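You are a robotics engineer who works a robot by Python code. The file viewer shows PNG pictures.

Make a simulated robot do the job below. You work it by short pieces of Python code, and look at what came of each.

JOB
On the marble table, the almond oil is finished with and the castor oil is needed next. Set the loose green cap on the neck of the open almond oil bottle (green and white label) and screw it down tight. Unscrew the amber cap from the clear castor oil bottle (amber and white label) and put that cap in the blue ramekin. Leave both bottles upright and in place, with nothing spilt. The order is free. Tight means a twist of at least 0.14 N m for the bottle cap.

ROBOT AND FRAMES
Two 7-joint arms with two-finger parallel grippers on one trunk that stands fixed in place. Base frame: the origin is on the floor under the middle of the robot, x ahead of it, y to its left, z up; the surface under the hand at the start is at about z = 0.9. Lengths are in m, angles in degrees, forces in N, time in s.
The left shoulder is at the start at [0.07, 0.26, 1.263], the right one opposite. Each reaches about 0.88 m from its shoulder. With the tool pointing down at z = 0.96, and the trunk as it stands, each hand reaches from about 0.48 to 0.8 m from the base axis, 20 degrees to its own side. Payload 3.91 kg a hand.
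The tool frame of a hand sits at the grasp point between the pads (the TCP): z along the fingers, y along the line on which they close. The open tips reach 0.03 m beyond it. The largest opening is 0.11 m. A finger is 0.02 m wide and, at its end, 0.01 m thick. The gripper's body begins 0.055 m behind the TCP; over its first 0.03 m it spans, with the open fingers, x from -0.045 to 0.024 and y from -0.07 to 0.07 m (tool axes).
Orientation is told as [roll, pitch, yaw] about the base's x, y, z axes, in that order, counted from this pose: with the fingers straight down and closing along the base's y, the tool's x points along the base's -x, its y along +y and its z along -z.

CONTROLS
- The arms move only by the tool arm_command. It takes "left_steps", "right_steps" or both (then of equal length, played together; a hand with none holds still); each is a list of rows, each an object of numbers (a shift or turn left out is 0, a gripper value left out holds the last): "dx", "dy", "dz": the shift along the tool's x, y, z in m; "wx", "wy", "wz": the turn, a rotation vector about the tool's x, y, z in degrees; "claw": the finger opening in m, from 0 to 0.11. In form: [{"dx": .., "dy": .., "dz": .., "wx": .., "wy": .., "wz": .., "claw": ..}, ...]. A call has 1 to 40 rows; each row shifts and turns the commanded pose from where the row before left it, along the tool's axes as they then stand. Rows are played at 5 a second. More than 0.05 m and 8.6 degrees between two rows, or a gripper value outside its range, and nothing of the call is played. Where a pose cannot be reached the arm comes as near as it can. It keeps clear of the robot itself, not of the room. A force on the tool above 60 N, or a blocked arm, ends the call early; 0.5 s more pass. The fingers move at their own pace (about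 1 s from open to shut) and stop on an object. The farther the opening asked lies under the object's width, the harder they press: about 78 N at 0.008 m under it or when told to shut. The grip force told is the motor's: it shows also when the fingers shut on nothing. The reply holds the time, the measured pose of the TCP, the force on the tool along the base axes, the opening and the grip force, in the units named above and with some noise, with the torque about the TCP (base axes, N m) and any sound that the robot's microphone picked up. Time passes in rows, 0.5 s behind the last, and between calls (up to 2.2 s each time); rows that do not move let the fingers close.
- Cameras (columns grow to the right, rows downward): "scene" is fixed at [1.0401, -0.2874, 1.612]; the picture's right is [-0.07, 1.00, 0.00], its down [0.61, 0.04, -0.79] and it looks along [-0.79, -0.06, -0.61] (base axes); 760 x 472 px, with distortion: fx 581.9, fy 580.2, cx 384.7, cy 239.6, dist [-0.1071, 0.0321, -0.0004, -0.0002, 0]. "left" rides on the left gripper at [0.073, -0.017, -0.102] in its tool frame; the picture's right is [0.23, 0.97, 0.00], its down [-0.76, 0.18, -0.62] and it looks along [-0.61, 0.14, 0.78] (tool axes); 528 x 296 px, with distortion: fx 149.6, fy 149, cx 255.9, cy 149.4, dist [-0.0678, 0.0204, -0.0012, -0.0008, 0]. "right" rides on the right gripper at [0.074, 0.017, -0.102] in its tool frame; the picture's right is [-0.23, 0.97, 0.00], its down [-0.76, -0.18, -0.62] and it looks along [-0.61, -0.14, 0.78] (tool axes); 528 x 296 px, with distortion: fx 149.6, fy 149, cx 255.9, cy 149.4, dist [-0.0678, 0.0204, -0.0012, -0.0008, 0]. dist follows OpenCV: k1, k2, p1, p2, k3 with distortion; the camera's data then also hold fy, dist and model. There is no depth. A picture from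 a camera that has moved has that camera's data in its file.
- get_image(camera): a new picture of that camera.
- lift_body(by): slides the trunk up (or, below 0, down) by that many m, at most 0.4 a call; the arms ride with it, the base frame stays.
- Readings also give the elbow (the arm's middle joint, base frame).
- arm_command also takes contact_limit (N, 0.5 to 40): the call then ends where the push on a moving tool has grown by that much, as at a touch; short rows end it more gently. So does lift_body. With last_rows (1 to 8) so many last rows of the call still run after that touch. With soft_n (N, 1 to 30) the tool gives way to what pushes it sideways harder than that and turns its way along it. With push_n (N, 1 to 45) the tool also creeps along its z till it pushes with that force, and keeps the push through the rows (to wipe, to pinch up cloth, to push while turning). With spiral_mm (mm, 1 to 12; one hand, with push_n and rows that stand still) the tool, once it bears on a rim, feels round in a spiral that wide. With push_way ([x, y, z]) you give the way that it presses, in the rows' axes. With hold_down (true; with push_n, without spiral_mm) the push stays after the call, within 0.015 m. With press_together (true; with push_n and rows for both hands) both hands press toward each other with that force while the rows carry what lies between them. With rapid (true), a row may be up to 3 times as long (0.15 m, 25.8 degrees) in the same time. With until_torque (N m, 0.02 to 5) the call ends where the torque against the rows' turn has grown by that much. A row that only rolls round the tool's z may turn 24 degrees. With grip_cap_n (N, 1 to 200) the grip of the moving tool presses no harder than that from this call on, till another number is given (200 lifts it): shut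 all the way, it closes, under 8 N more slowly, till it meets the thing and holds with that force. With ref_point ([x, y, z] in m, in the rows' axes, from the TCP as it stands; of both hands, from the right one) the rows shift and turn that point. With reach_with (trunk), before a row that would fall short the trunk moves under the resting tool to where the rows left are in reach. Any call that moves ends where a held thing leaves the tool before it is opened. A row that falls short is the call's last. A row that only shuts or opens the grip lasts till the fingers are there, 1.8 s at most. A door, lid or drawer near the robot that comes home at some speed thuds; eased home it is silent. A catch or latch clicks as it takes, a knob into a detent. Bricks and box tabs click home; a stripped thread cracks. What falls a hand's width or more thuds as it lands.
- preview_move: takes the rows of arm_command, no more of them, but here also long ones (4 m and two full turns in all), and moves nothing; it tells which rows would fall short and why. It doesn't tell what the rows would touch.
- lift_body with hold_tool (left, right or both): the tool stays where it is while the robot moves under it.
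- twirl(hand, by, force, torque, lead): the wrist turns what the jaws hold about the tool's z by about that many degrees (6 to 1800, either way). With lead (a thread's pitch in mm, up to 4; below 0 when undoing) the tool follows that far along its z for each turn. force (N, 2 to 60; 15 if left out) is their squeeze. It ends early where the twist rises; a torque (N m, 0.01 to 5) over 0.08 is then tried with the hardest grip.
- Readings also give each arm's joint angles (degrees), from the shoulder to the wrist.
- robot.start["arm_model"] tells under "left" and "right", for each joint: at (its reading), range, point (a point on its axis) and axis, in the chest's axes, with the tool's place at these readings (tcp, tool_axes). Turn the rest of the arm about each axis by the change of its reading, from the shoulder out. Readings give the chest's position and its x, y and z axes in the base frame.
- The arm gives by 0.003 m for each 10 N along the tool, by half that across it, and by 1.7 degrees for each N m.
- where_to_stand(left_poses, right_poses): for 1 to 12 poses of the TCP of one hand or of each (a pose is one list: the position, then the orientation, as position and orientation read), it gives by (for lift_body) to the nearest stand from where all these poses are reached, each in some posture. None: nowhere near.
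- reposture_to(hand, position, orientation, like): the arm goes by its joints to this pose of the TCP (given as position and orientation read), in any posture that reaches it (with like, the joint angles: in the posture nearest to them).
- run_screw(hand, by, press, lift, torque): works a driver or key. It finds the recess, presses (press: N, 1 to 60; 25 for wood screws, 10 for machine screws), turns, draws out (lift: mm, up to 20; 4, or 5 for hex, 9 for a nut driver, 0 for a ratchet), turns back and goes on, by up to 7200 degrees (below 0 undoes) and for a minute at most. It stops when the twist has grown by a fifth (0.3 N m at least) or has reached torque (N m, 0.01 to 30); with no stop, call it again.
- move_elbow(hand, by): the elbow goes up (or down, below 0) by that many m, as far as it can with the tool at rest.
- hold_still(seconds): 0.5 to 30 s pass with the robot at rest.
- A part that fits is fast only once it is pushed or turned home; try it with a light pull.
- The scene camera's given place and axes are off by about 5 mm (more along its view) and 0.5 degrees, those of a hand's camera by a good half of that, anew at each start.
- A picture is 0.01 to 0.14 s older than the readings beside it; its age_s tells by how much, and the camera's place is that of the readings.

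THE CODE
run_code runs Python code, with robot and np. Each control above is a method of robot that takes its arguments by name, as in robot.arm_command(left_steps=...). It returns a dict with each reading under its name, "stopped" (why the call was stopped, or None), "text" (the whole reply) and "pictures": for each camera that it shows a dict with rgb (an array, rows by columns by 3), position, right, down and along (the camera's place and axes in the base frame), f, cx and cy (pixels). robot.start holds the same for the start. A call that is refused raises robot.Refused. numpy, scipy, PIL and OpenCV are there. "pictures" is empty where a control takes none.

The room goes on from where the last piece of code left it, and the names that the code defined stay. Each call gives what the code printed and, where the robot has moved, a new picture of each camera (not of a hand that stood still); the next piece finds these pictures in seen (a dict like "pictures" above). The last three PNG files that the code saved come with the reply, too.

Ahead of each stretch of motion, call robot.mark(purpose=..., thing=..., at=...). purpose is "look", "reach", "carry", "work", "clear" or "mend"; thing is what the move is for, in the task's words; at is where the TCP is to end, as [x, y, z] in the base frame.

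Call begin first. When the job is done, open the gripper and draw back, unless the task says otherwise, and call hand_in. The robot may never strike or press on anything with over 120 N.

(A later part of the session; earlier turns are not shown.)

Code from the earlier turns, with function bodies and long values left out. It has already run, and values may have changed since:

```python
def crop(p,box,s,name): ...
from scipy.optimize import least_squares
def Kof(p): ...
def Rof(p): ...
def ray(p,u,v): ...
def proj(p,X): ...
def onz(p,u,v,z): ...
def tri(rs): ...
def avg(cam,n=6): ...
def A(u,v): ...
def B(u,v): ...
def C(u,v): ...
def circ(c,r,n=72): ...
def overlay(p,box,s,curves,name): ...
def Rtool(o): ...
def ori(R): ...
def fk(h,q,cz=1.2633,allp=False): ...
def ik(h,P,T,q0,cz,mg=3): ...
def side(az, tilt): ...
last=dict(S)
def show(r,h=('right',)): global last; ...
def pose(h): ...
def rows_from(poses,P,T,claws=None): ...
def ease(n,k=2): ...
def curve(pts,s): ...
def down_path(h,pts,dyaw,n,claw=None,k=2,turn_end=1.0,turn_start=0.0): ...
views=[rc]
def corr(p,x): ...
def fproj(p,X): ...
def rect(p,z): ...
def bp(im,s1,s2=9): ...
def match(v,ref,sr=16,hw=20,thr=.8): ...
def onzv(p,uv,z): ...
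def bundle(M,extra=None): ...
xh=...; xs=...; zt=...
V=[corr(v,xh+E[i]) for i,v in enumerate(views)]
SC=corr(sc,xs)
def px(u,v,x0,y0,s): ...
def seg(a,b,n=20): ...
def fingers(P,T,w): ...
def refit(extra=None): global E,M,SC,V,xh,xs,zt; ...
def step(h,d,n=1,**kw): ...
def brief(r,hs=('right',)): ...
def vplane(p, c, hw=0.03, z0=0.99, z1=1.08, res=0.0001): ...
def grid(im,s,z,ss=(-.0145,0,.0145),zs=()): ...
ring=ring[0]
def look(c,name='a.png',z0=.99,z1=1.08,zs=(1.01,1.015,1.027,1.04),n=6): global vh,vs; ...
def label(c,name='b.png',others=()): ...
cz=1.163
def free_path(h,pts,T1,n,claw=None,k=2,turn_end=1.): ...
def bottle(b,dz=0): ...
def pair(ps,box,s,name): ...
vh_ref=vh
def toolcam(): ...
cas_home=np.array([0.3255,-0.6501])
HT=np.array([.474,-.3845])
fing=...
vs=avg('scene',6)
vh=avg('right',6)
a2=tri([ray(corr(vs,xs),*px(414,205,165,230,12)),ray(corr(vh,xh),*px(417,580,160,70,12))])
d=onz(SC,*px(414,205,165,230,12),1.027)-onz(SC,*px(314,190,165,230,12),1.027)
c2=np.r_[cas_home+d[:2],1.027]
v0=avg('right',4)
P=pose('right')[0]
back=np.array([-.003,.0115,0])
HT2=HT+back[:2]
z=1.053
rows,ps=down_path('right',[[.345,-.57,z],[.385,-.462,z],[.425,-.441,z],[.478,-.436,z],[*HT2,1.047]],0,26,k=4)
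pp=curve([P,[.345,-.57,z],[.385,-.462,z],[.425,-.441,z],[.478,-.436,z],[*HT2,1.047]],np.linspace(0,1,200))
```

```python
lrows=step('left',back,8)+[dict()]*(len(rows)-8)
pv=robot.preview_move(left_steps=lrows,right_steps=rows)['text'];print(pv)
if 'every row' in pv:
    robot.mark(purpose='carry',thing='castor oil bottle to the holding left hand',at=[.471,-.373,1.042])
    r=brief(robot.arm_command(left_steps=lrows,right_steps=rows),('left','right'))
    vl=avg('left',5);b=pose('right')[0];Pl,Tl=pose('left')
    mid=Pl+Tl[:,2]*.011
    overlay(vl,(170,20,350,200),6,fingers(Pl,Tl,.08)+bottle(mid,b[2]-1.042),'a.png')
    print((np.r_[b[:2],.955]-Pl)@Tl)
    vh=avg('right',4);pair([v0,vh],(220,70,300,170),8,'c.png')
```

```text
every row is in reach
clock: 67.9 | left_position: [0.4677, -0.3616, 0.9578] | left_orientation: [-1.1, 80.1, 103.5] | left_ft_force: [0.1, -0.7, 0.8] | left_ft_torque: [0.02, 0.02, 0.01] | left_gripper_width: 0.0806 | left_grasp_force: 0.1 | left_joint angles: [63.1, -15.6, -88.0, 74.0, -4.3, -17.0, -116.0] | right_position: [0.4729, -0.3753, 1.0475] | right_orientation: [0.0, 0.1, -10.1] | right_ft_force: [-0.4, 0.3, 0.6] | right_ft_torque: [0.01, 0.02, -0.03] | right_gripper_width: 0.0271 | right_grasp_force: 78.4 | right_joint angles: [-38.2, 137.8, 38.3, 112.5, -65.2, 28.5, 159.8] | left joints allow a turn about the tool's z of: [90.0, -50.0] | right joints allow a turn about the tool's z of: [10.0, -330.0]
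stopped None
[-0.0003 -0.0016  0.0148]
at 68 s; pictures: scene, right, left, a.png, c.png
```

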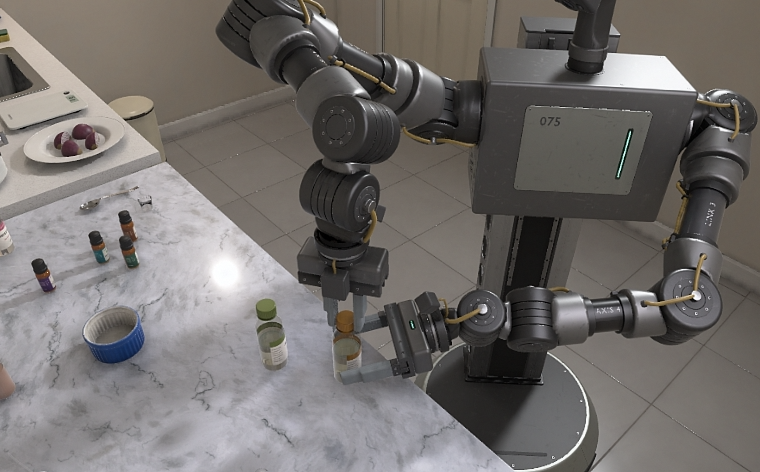

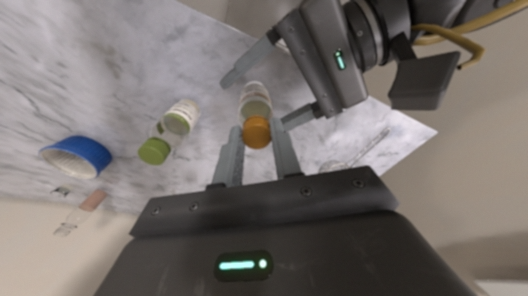

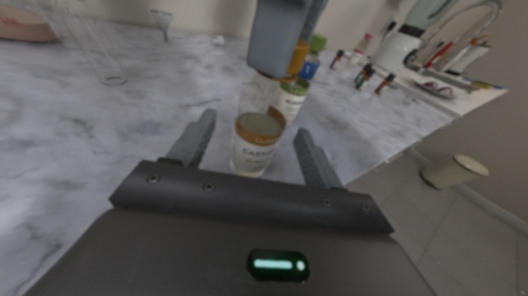

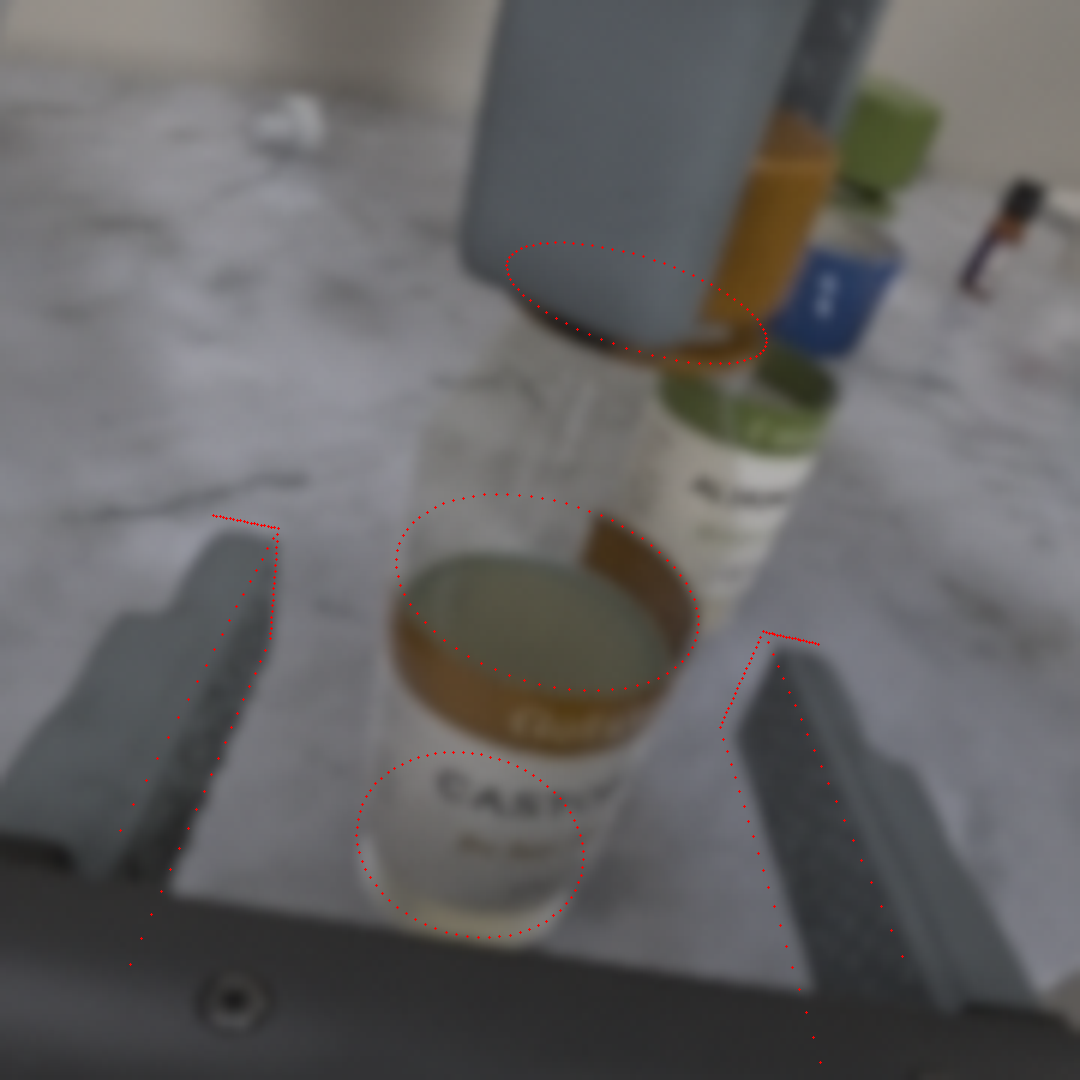

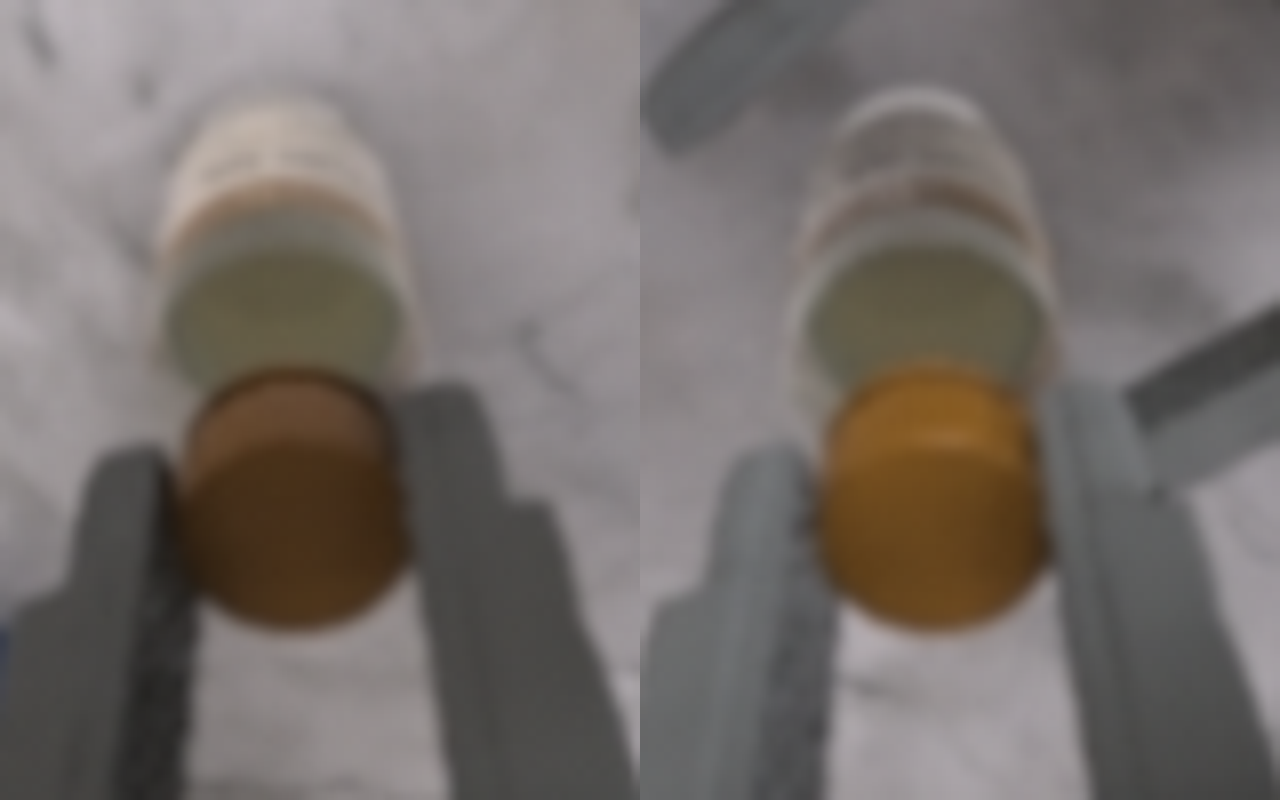

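```python
r=brief(robot.arm_command(right_steps=step('right',[-.0015,.003,-.0035],2)+[dict(dz=.0015)],contact_limit=4))
robot.mark(purpose='reach',thing='castor oil bottle (hold its body)',at=[0.4677,-0.3616,0.958])
r=brief(robot.arm_command(left_steps=[dict(claw=0.0)],grip_cap_n=30),('left','right'))
vl0=avg('left',5)
if .037<last['left_gripper_width']<.043:
    robot.mark(purpose='work',thing='unscrew the amber cap',at=[0.4714,-0.3723,1.046])
    r=brief(robot.arm_command(right_steps=[dict(wz=-a,dz=-a/360*.0035) for a in(2,3,4,6,8,8)],until_torque=0.9),('left','right'))
vl=avg('left',5);pair([vl0,vl],(210,20,320,190),6,'a.png')
```

```text
clock: 68.7 | right_position: [0.4703, -0.3709, 1.0433] | right_orientation: [0.0, 0.0, -10.1] | right_ft_force: [0.4, 0.4, -1.3] | right_ft_torque: [-0.01, 0.02, -0.01] | right_gripper_width: 0.0271 | right_grasp_force: 78.1 | right_joint angles: [-38.7, 137.7, 38.6, 113.5, -64.7, 27.8, 160.9] | right joints allow a turn about the tool's z of: [10.0, -330.0]
stopped None
clock: 71.1 | left_position: [0.4676, -0.3617, 0.9578] | left_orientation: [0.0, 79.9, 104.5] | left_ft_force: [0.1, 0.9, 0.7] | left_mean force: [0.07, 0.03, -0.13] | left_ft_torque: [-0.01, 0.0, -0.03] | left_gripper_width: 0.0412 | left_grasp_force: 27.5 | left_joint angles: [63.2, -15.6, -87.9, 74.0, -4.5, -17.0, -115.8] | right_position: [0.4701, -0.3713, 1.0432] | right_orientation: [0.0, 0.0, -10.1] | right_ft_force: [0.6, -1.0, -0.9] | right_mean force: [-0.27, 0.05, -0.83] | right_ft_torque: [0.0, 0.0, 0.03] | right_gripper_width: 0.0271 | right_grasp_force: 77.9 | right_joint angles: [-38.7, 137.7, 38.5, 113.5, -64.7, 27.8, 160.9] | left joints allow a turn about the tool's z of: [90.0, -50.0]
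stopped None
clock: 73.5 | left_position: [0.4685, -0.3614, 0.9581] | left_orientation: [0.1, 80.3, 105.6] | left_ft_force: [1.9, 2.9, 0.6] | left_ft_torque: [-0.13, 0.12, 0.43] | left_gripper_width: 0.04 | left_grasp_force: 26.3 | left_joint angles: [62.8, -15.5, -88.0, 74.3, -3.7, -18.0, -116.1] | right_position: [0.4705, -0.3714, 1.0431] | right_orientation: [-0.1, 0.3, 20.2] | right_ft_force: [-1.9, -2.5, -1.4] | right_ft_torque: [-0.12, -0.03, -0.44] | right_gripper_width: 0.0271 | right_grasp_force: 77.8 | right_joint angles: [-37.5, 139.1, 35.7, 113.5, -62.1, 28.3, 130.9] | right joints allow a turn about the tool's z of: [40.0, -300.0]
stopped None
at 74 s; pictures: scene, right, left, a.png
```

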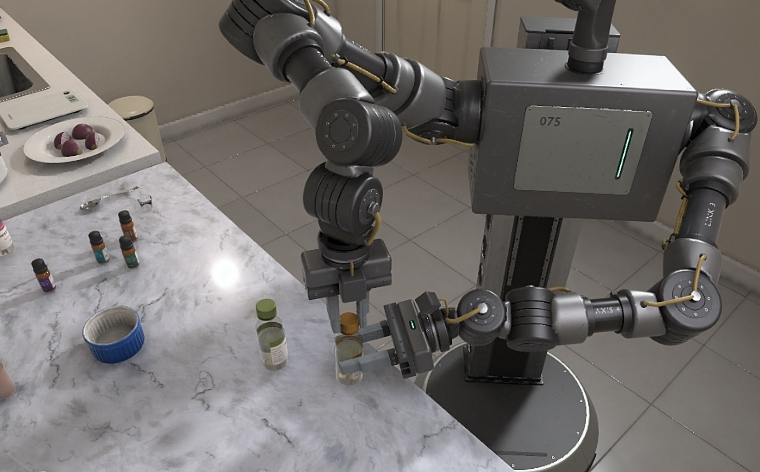

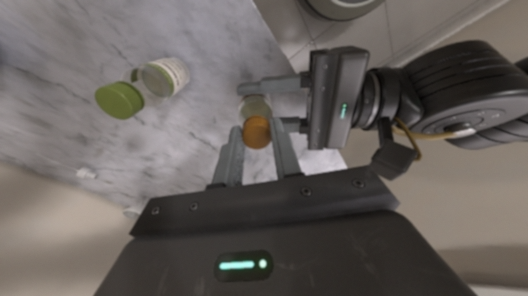

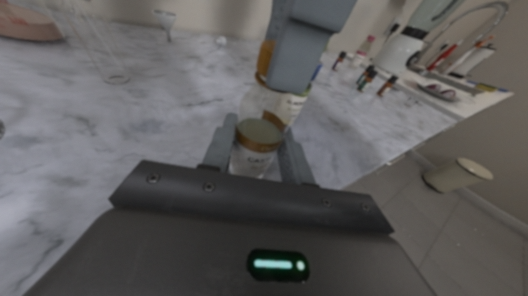

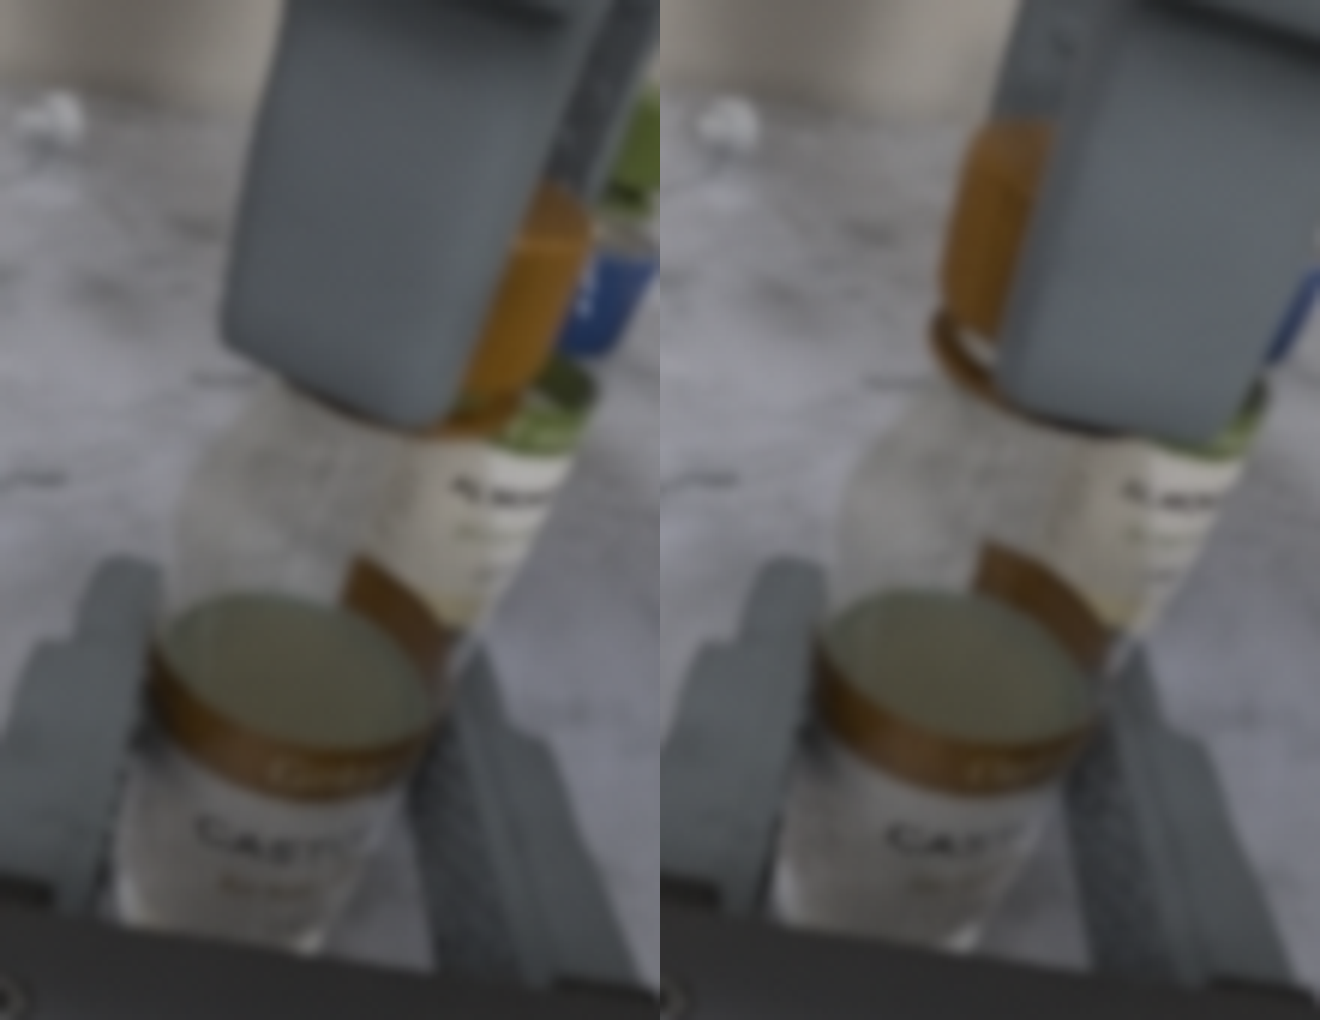

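```python
r=brief(robot.arm_command(left_steps=[dict(claw=0.0)],grip_cap_n=45),('left','right'))
vl1=avg('left',5)
r=brief(robot.arm_command(right_steps=[dict(wz=-a,dz=-a/360*.0035) for a in(3,5,8,8,8,8)],until_torque=0.5),('left','right'))
vl=avg('left',5);pair([vl1,vl],(210,20,320,190),6,'a.png')
vh=avg('right',5);pair([views[4],vh_ref,vh],(230,100,285,155),9,'b.png')
```

```text
clock: 74.1 | left_position: [0.4686, -0.3612, 0.9583] | left_orientation: [1.0, 80.2, 105.9] | left_ft_force: [0.3, 2.1, -0.2] | left_mean force: [1.21, 2.19, 0.28] | left_ft_torque: [-0.01, 0.07, 0.39] | left_gripper_width: 0.0399 | left_grasp_force: 45.3 | left_joint angles: [62.9, -15.5, -87.9, 74.2, -3.9, -17.5, -116.0] | right_position: [0.4707, -0.371, 1.0433] | right_orientation: [-0.2, 0.2, 20.3] | right_ft_force: [-0.9, -1.8, -1.6] | right_mean force: [-1.24, -1.75, -1.01] | right_ft_torque: [-0.12, 0.03, -0.4] | right_gripper_width: 0.0271 | right_grasp_force: 78.4 | right_joint angles: [-37.5, 139.2, 35.7, 113.5, -62.2, 28.4, 130.9] | left joints allow a turn about the tool's z of: [90.0, -50.0]
stopped None
clock: 75.8 | left_position: [0.4683, -0.3613, 0.9583] | left_orientation: [-1.2, 79.9, 103.3] | left_ft_force: [1.1, 2.8, -0.2] | left_ft_torque: [-0.06, -0.07, 0.05] | left_gripper_width: 0.0399 | left_grasp_force: 44.7 | left_joint angles: [63.2, -15.4, -87.9, 74.2, -4.4, -17.1, -115.9] | right_position: [0.4698, -0.3718, 1.0425] | right_orientation: [0.1, 0.5, 60.9] | right_ft_force: [-1.3, -3.2, 1.3] | right_ft_torque: [-0.19, 0.22, -0.04] | right_gripper_width: 0.0271 | right_grasp_force: 78.0 | right_joint angles: [-37.7, 139.0, 36.5, 113.4, -63.1, 28.5, 90.1] | right joints allow a turn about the tool's z of: [80.0, -260.0]
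stopped None
at 76 s; pictures: scene, right, a.png, b.png
```

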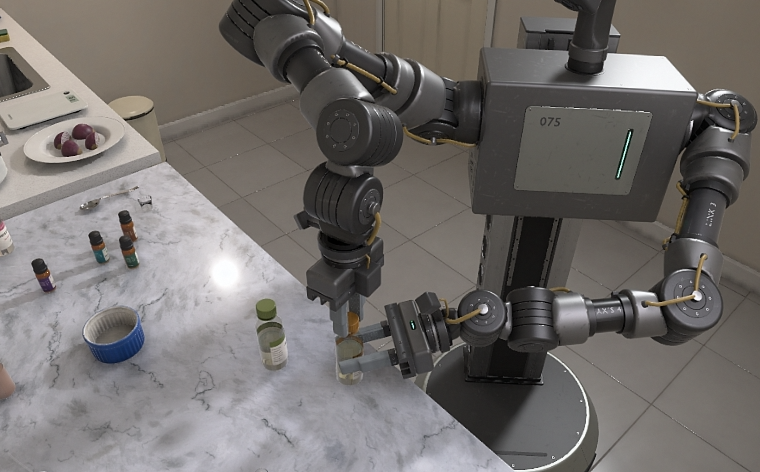

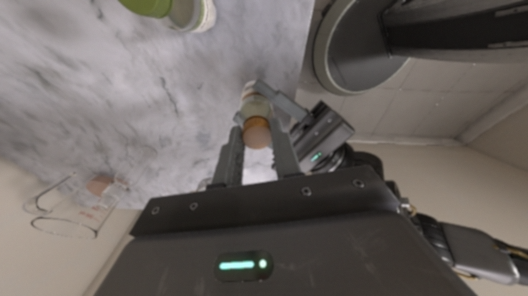

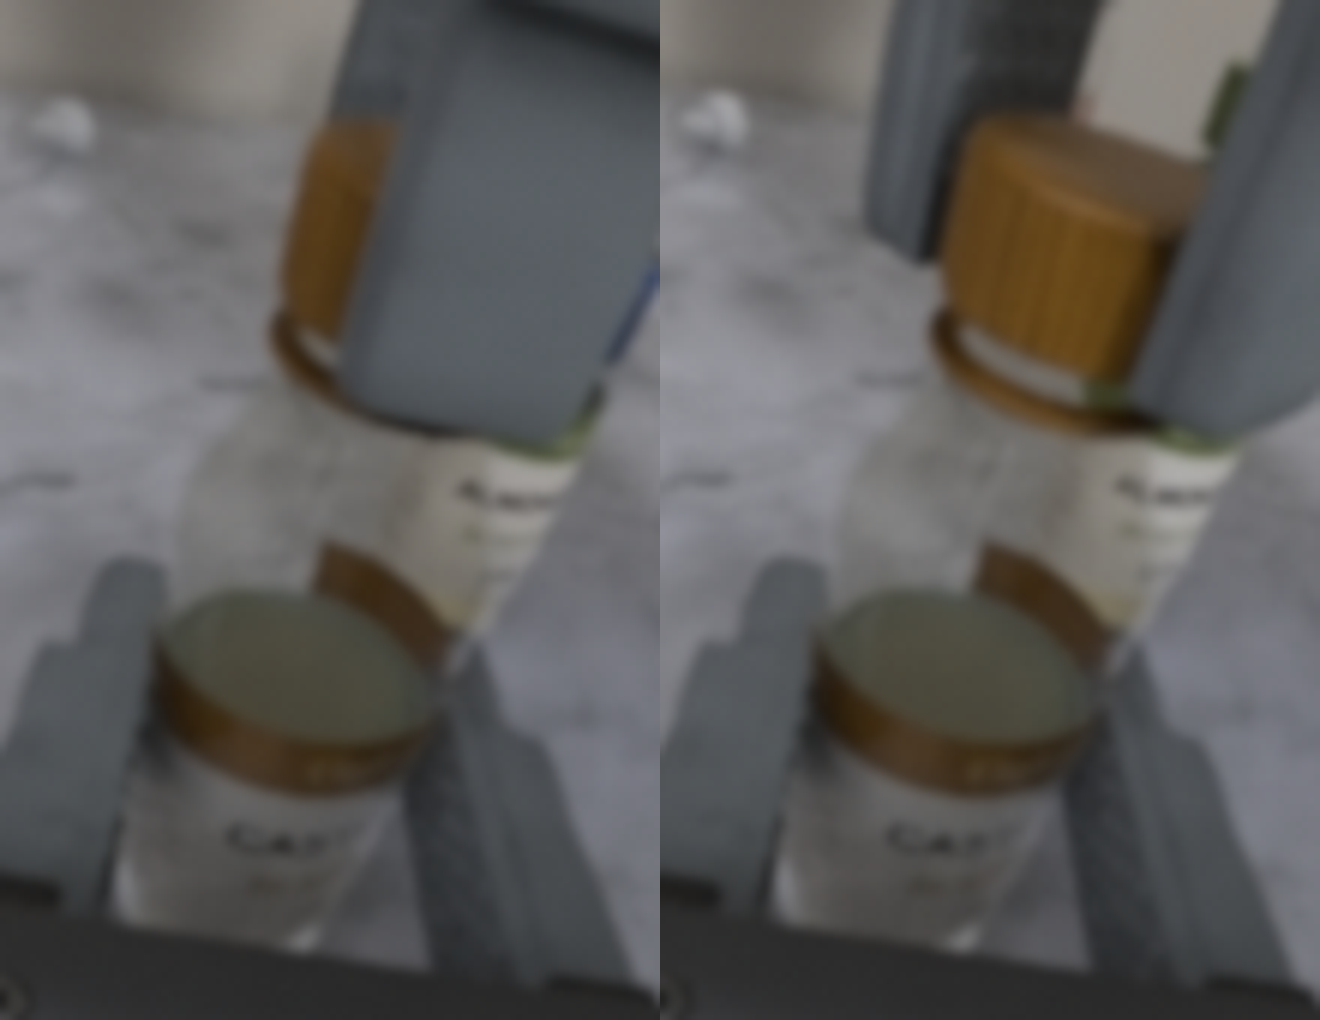

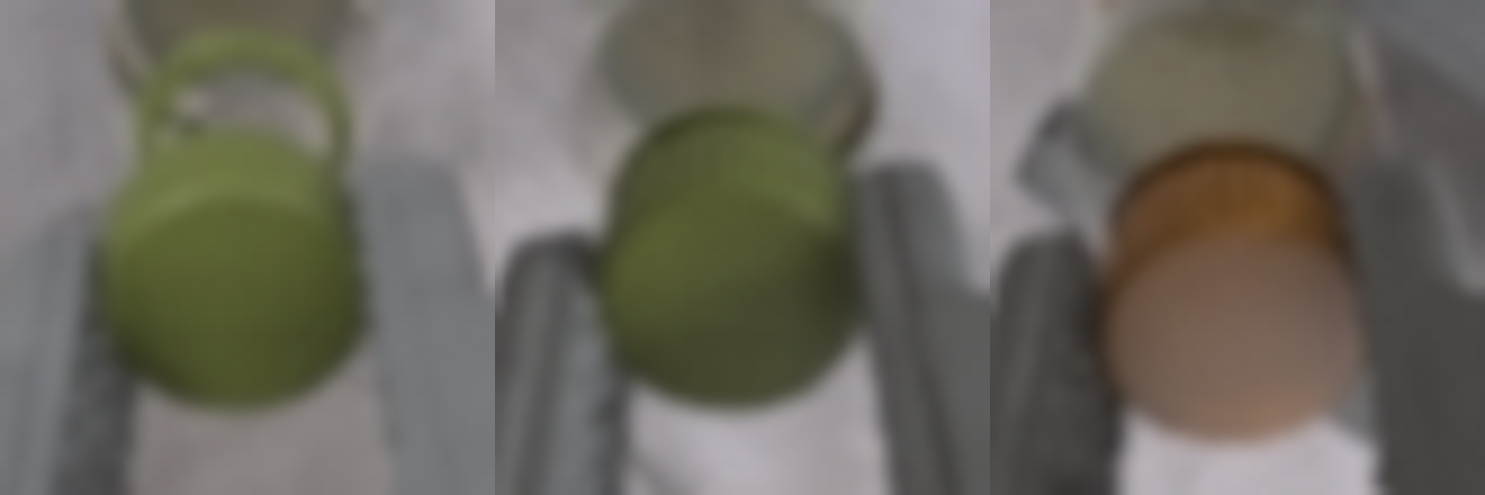

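```python
angs=[4]+[8.5]*28+[5]
rows=[dict(wz=-a,dz=-a/360*.0038) for a in angs]
s0=step('right',[-.0003,-.0011,.0003])[0]
for k in('dx','dy','dz'): rows[0][k]=rows[0].get(k,0)+s0[k]
r=brief(robot.arm_command(right_steps=rows,until_torque=0.4,ref_point=[-.0013,0,.025]),('left','right'))
vl1=avg('left',4)
if r['stopped'] is None:
    r=brief(robot.arm_command(right_steps=[dict(dz=-.002)]*2+[dict(dz=-.004)]*3,contact_limit=5),('left','right'))
vl=avg('left',5);pair([vl1,vl],(210,0,330,190),6,'a.png')
```

```text
clock: 82.3 | left_position: [0.4666, -0.3606, 0.9572] | left_orientation: [1.3, 80.4, 106.0] | left_ft_force: [1.2, 3.9, -0.3] | left_ft_torque: [-0.22, 0.1, 0.03] | left_gripper_width: 0.0399 | left_grasp_force: 45.3 | left_joint angles: [62.9, -15.4, -87.9, 74.2, -3.9, -16.8, -115.9] | right_position: [0.4703, -0.37, 1.0478] | right_orientation: [-0.3, -0.2, -51.9] | right_ft_force: [-1.3, -3.7, 0.4] | right_ft_torque: [-0.07, 0.03, 0.0] | right_gripper_width: 0.0271 | right_grasp_force: 77.8 | right_joint angles: [-36.1, 140.6, 33.6, 113.6, -60.3, 29.3, -156.5] | right joints allow a turn about the tool's z of: [330.0, -10.0]
stopped None
clock: 83.7 | left_position: [0.4665, -0.3627, 0.9582] | left_orientation: [-0.3, 80.1, 104.1] | left_ft_force: [0.6, 0.1, 0.9] | left_ft_torque: [-0.01, 0.03, -0.01] | left_gripper_width: 0.0399 | left_grasp_force: 45.0 | left_joint angles: [63.2, -15.6, -87.9, 74.0, -4.3, -16.9, -115.9] | right_position: [0.4715, -0.3689, 1.0623] | right_orientation: [-0.2, -0.1, -52.0] | right_ft_force: [0.6, -0.4, -0.4] | right_ft_torque: [0.01, -0.02, -0.01] | right_gripper_width: 0.0271 | right_grasp_force: 77.8 | right_joint angles: [-34.3, 141.1, 33.6, 112.8, -61.0, 31.5, -157.0] | right joints allow a turn about the tool's z of: [330.0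, -10.0]
stopped None
at 84 s; pictures: scene, right, a.png
```

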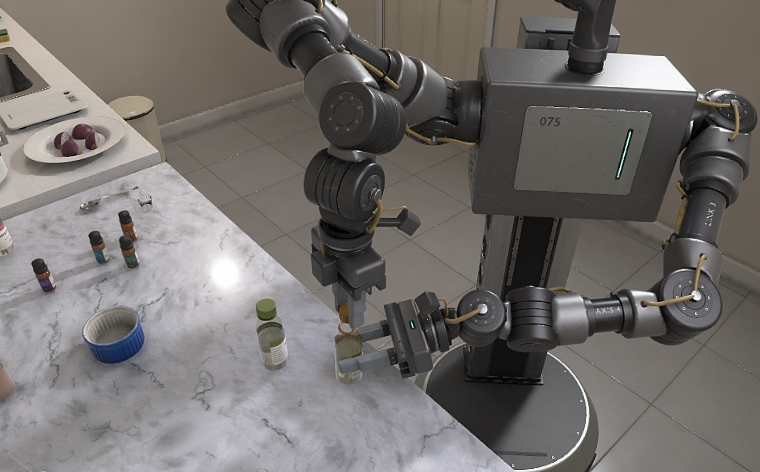

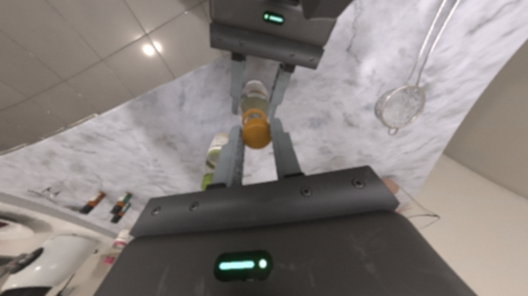

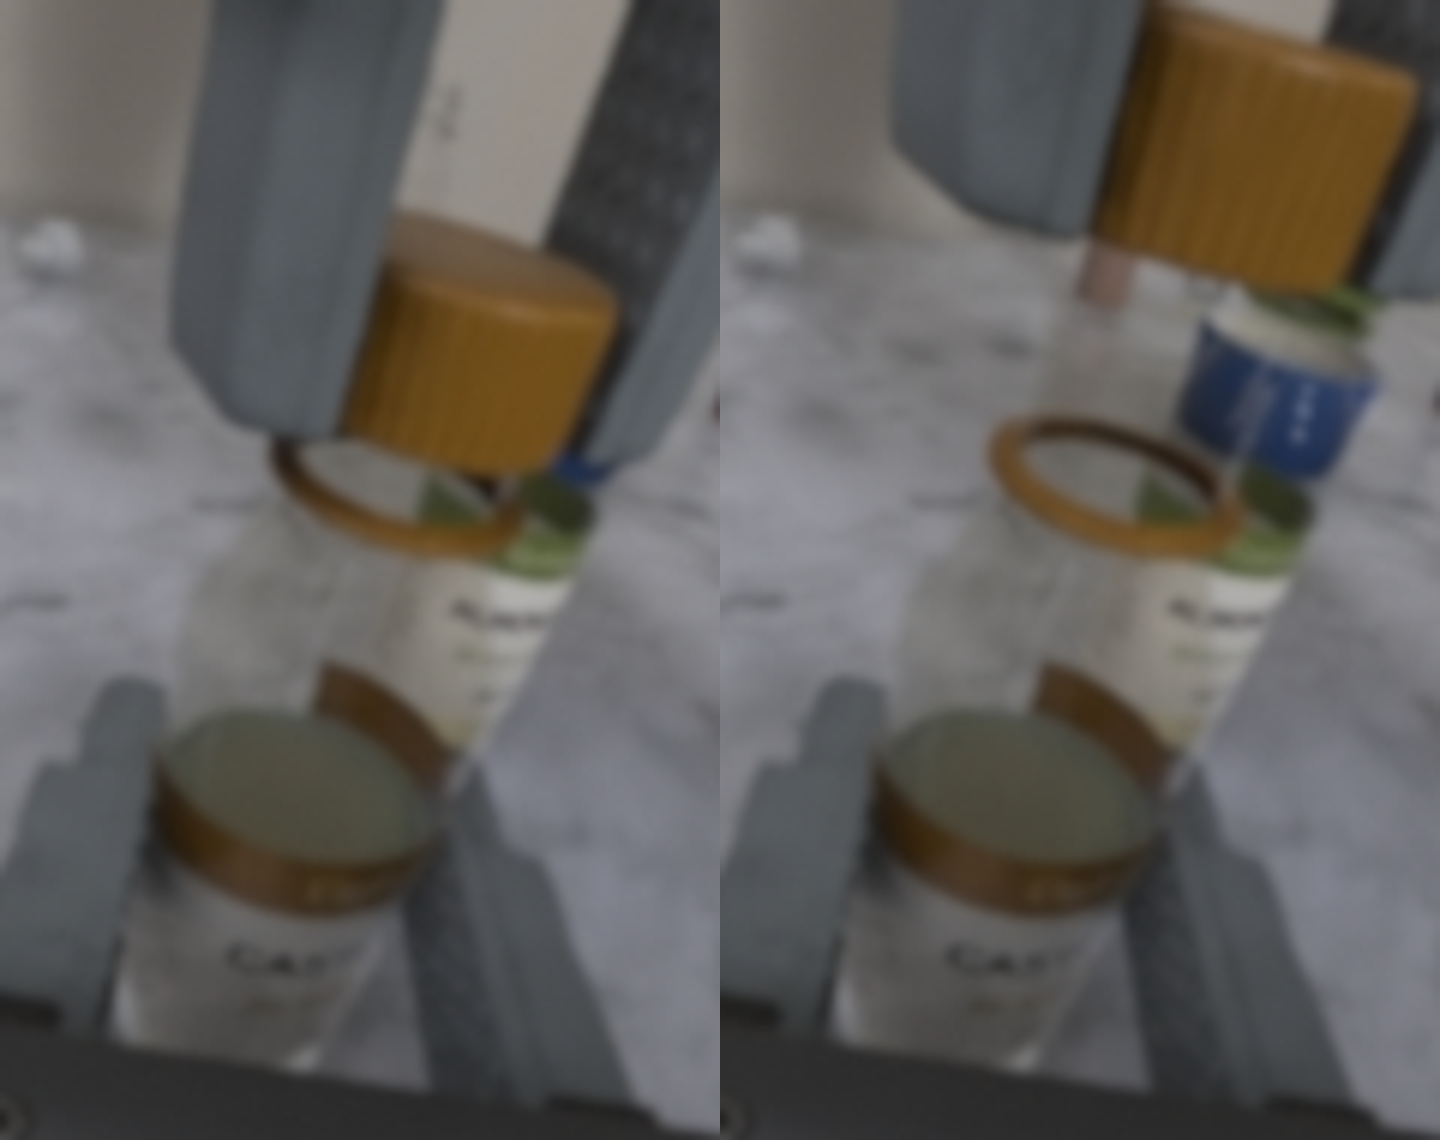

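```python
rim_s=[(249,548),(262,572),(300,587),(360,569),(405,535),(421,503),(400,474),(365,467),(320,474),(275,500)]
rim_s=[px(u,v,0,150,3) for u,v in rim_s]
rim_1=[(212,468),(235,430),(290,420),(360,450),(410,505),(422,555),(390,584),(340,587),(280,562),(232,517)]
rim_1=[px(u,v,70,30,5) for u,v in rim_1]
def f(x):
    return np.concatenate([np.linalg.norm(onzv(c,np.array(p),x[2])[:,:2]-x[:2],axis=1)-x[3] for c,p in[(SC,rim_s),(V[1],rim_1)]])
s=least_squares(f,[.437,-.76,.945,.043]);ram=s.x;print(ram,s.fun)
cs=[circ(ram[:3],ram[3]),circ([ram[0],ram[1],zt],ram[3]-.003)]
overlay(SC,(70,295,160,375),8,cs,'a.png');overlay(V[1],(100,95,175,160),8,cs,'b.png')
for y in(-52,-110,-140,-170):
    q0=np.array(last['right_joint angles']);q0[6]+=-52-y-40
    print(y,ik('right',np.r_[ram[:2],.938],Rtool([0,0,y]),q0,cz))
```

```text
[ 0.4396 -0.7609  0.9488  0.0435] [ 0.0005  0.0006  0.002  -0.0022 -0.001   0.0022  0.0013 -0.0004 -0.0006 -0.0008 -0.0006 -0.001   0.001   0.0004 -0.0012 -0.0003 -0.0009  0.0007  0.0007
 -0.0005]
-52 (array([ -55.616 ,  135.0603,  -37.5793,   60.5445,   17.7516,   52.1405, -169.    ]), np.float64(0.00022044674637839101))
-110 (array([ -54.6213,  124.4945,    1.1456,   53.6388,  -47.37  ,   47.8926, -158.2466]), np.float64(0.00024132601194992544))
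-140 (array([ -54.6145,  124.4919,    1.1494,   53.6478,  -47.3776,   47.8836, -128.2486]), np.float64(0.00024122420655987566))
-170 (array([-54.6107, 124.4909,   1.1536,  53.6542, -47.3834,  47.8769, -98.2492]), np.float64(0.00024118089286394794))
at 84 s; pictures: a.png, b.png
```

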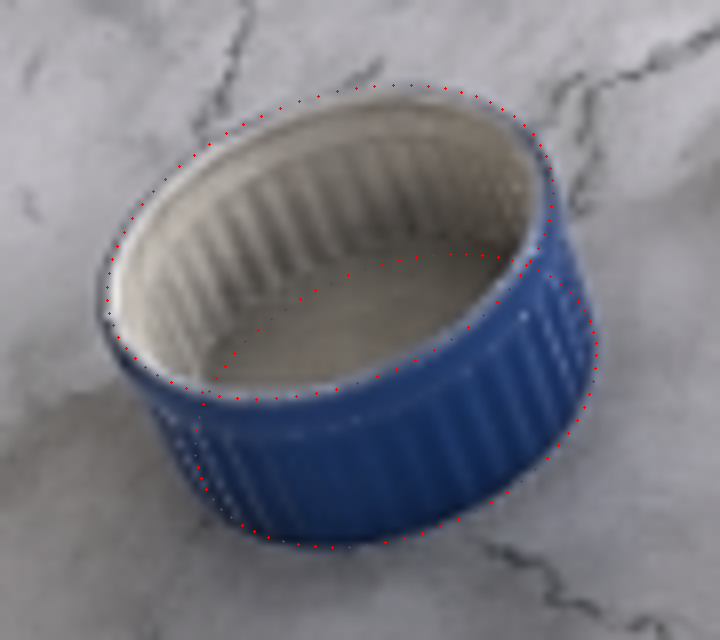

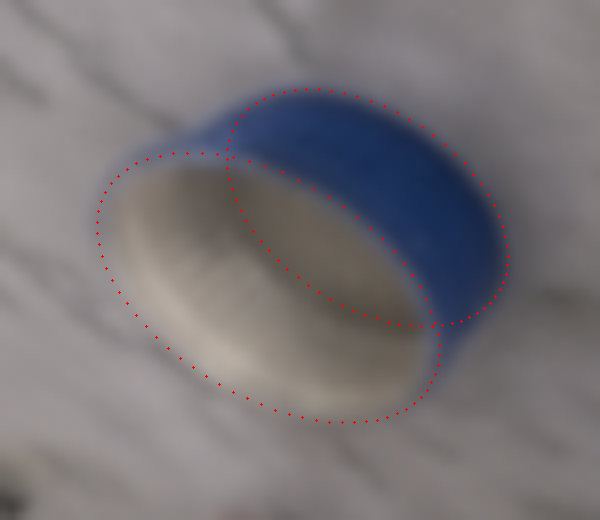

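```python
P=pose('right')[0]
rows,ps=down_path('right',[P+[0,0,.015],P+[0,-.03,.033],[.445,-.66,1.09],[ram[0],ram[1],1.05],[ram[0],ram[1],.988]],-110,16,k=2)
print(ps)
pv=robot.preview_move(right_steps=rows)['text'];print(pv)
if 'every row' in pv:
    robot.mark(purpose='carry',thing='amber cap into the blue ramekin',at=[float(ram[0]),float(ram[1]),.937])
    r=brief(robot.arm_command(right_steps=rows))
    vh=avg('right',5);vs=avg('scene',4);P,T=pose('right')
    overlay(corr(vh,xh),(195,60,325,170),8,[circ(ram[:3],ram[3]),circ([P[0],P[1],ram[2]],.033)],'a.png')
```

```text
max step 0.03312160334963736 7.857156394026874
[[ 0.4715 -0.3712  1.073 ]
 [ 0.4714 -0.387   1.0877]
 [ 0.4689 -0.4197  1.092 ]
 [ 0.4659 -0.4526  1.0931]
 [ 0.4627 -0.4856  1.0932]
 [ 0.4594 -0.5185  1.0929]
 [ 0.456  -0.5515  1.0921]
 [ 0.4528 -0.5844  1.0906]
 [ 0.4497 -0.6173  1.0881]
 [ 0.4468 -0.6501  1.0843]
 [ 0.4441 -0.6825  1.0784]
 [ 0.4421 -0.714   1.0685]
 [ 0.4407 -0.7408  1.0495]
 [ 0.4398 -0.7566  1.0207]
 [ 0.4396 -0.7605  0.999 ]
 [ 0.4396 -0.7609  0.988 ]]
every row is in reach
clock: 87.6 | right_position: [0.437, -0.7616, 0.9876] | right_orientation: [-0.5, 0.0, -162.2] | right_ft_force: [0.3, -0.6, -0.9] | right_ft_torque: [0.05, -0.01, -0.01] | right_gripper_width: 0.0271 | right_grasp_force: 78.2 | right_joint angles: [-52.0, 125.9, 4.6, 47.5, -61.7, 50.7, -117.8] | right joints allow a turn about the tool's z of: [310.0, -160.0]
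stopped None
at 88 s; pictures: scene, right, a.png
```

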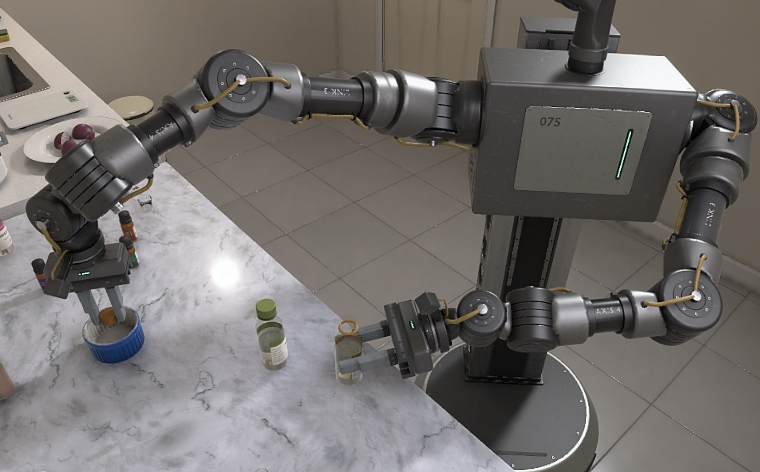

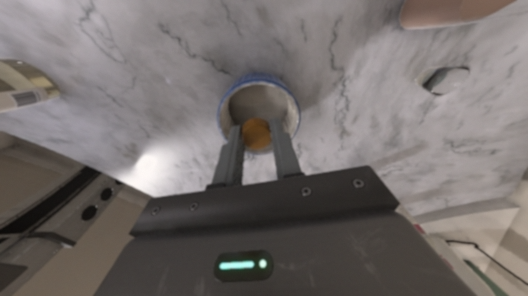

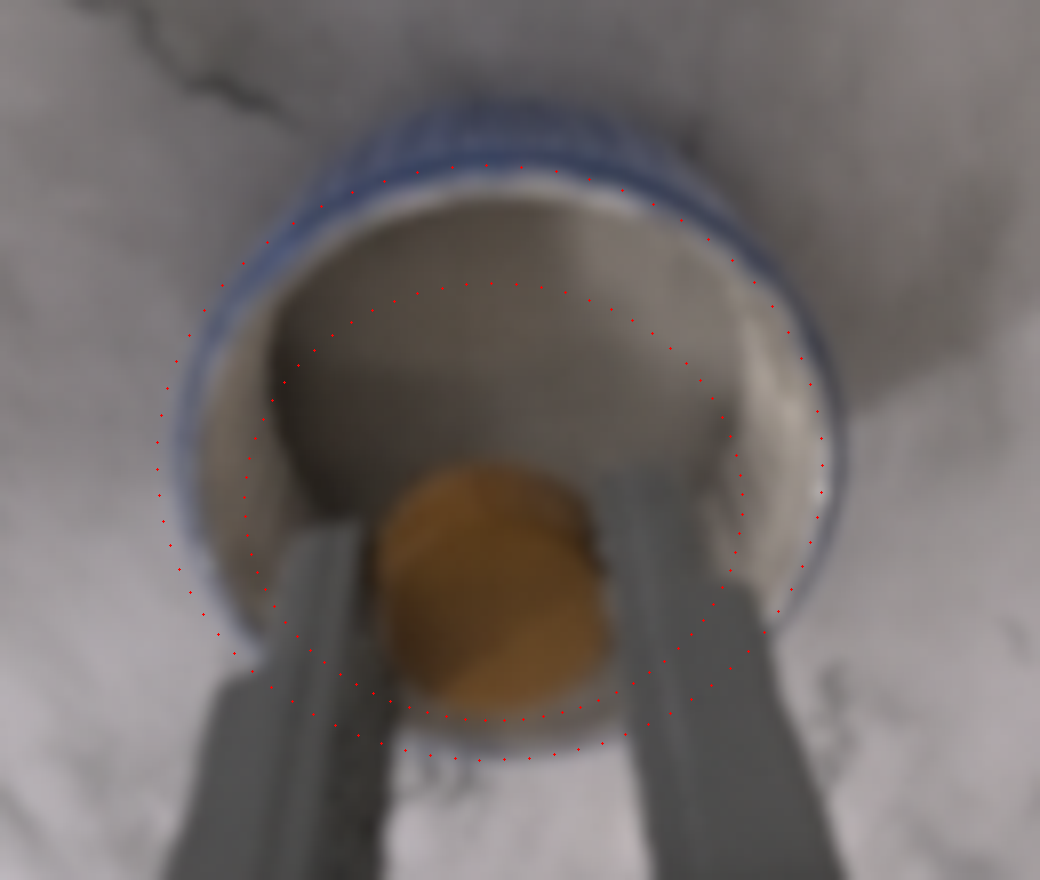

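```python
r=brief(robot.arm_command(right_steps=[dict(dx=.0015,dy=.002,dz=.008),dict(dx=.0005,dy=.0006,dz=.015),dict(dz=.012),dict(dz=.005)]))
r=brief(robot.arm_command(right_steps=[dict(dz=.003)]*6,contact_limit=3))
vh=avg('right',4);vs=avg('scene',4)
crop(vh,(180,60,340,190),6,'a.png');crop(vs,(60,280,170,380),8,'b.png')
```

```text
clock: 89.4 | right_position: [0.4408, -0.7638, 0.9467] | right_orientation: [-0.5, 0.1, -162.2] | right_ft_force: [0.0, -0.5, 0.2] | right_ft_torque: [-0.02, -0.02, 0.0] | right_gripper_width: 0.0271 | right_grasp_force: 78.6 | right_joint angles: [-57.7, 123.5, 10.2, 47.3, -59.4, 47.0, -116.3] | right joints allow a turn about the tool's z of: [300.0, -140.0]
stopped None
clock: 91.0 | right_position: [0.439, -0.7622, 0.939] | right_orientation: [-0.4, -0.2, -162.2] | right_ft_force: [0.3, -0.3, 0.8] | right_ft_torque: [0.03, -0.02, 0.0] | right_gripper_width: 0.0271 | right_grasp_force: 77.8 | right_joint angles: [-58.6, 123.1, 10.7, 47.6, -58.2, 46.5, -115.4] | right joints allow a turn about the tool's z of: [300.0, -140.0] | stopped in row 5 (right hand): the force on the tool changed by as much as was asked; the commanded pose now lies on the row's line, as far along as the tool got
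stopped stopped in row 5 (right hand): the force on the tool changed by as much as was asked; the commanded pose now lies on the row's line, as far along as the tool got
at 91 s; pictures: scene, right, a.png, b.png
```

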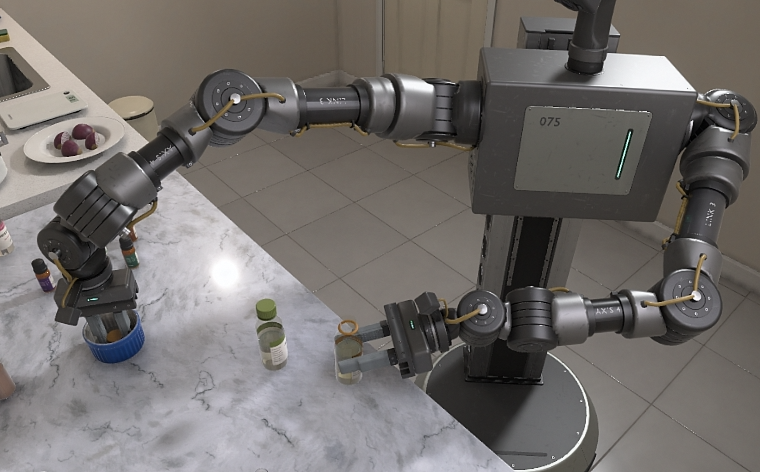

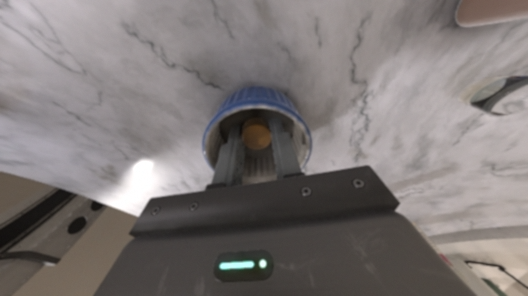

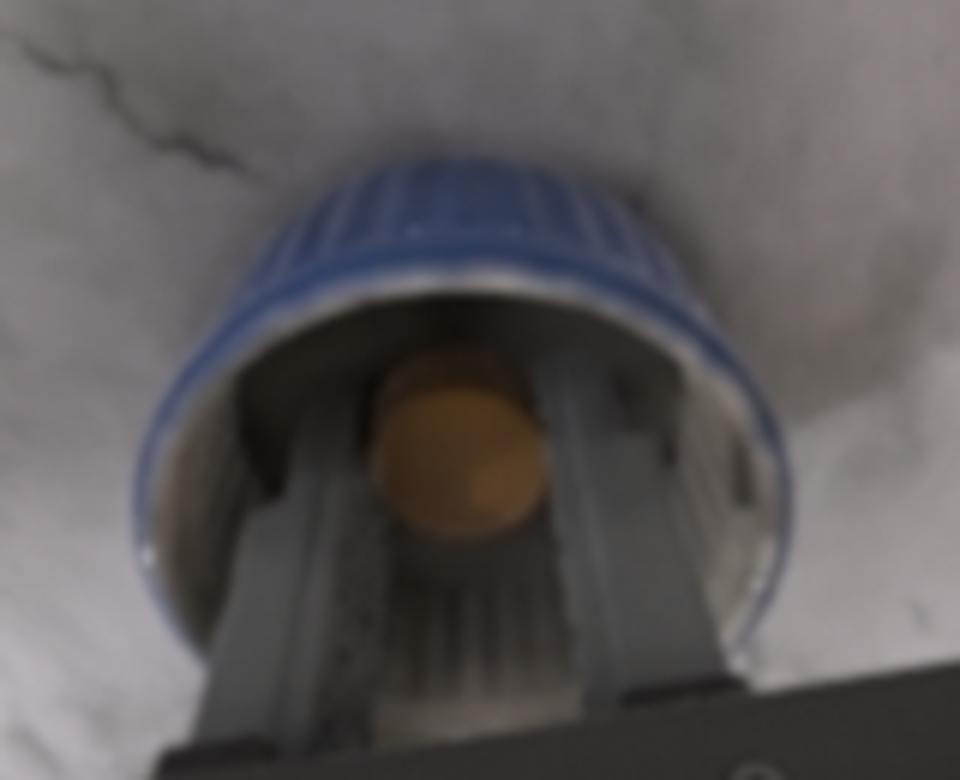

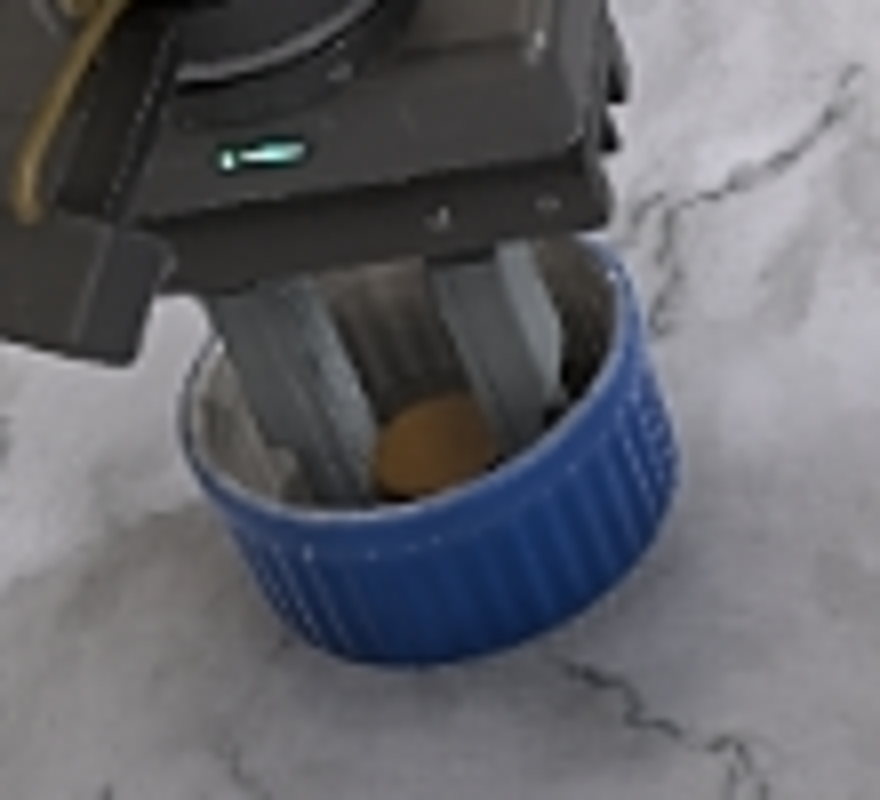

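```python
robot.mark(purpose='clear',thing='amber cap in the blue ramekin',at=[.439,-.762,1.0])
r=brief(robot.arm_command(right_steps=[dict(claw=.035),dict()],left_steps=step('left',[0,0,-.0015],2)),('left','right'))
if last['right_gripper_width']>.032:
    r=brief(robot.arm_command(right_steps=[dict(dz=-.008),dict(dz=-.016),dict(dz=-.02),dict(dz=-.016)],left_steps=[dict(claw=.075),dict(),dict(),dict()]),('left','right'))
vs=avg('scene',5);vl=avg('left',4)
crop(vs,(310,300,390,400),10,'a.png');crop(vs,(60,280,170,380),8,'b.png')
```

```text
clock: 91.8 | left_position: [0.467, -0.363, 0.9577] | left_orientation: [-0.4, 80.1, 104.1] | left_ft_force: [0.2, 0.5, -0.1] | left_ft_torque: [-0.01, -0.02, 0.01] | left_gripper_width: 0.0399 | left_grasp_force: 45.3 | left_joint angles: [63.1, -15.6, -88.0, 73.9, -4.2, -16.8, -115.9] | right_position: [0.4405, -0.7624, 0.9393] | right_orientation: [-0.4, -0.1, -162.2] | right_ft_force: [0.3, -0.4, 0.8] | right_ft_torque: [0.01, -0.02, 0.0] | right_gripper_width: 0.035 | right_grasp_force: 0.0 | right_joint angles: [-58.5, 123.1, 10.8, 47.9, -58.3, 46.3, -115.3] | left joints allow a turn about the tool's z of: [90.0, -50.0] | right joints allow a turn about the tool's z of: [300.0, -140.0]
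stopped None
clock: 93.1 | left_position: [0.4675, -0.3628, 0.9563] | left_orientation: [-0.3, 80.2, 104.2] | left_ft_force: [-0.1, 0.5, 0.1] | left_ft_torque: [0.03, 0.01, 0.03] | left_gripper_width: 0.075 | left_grasp_force: 0.0 | left_joint angles: [63.1, -15.6, -88.0, 73.8, -4.2, -16.7, -116.0] | right_position: [0.4385, -0.7634, 0.9983] | right_orientation: [-0.5, -0.1, -162.2] | right_ft_force: [-0.3, -0.1, -0.4] | right_ft_torque: [-0.03, 0.01, -0.01] | right_gripper_width: 0.035 | right_grasp_force: 0.1 | right_joint angles: [-52.0, 126.9, 3.3, 45.7, -62.4, 53.0, -119.0] | left joints allow a turn about the tool's z of: [90.0, -50.0] | right joints allow a turn about the tool's z of: [310.0, -170.0]
stopped None
at 93 s; pictures: scene, right, left, a.png, b.png
```

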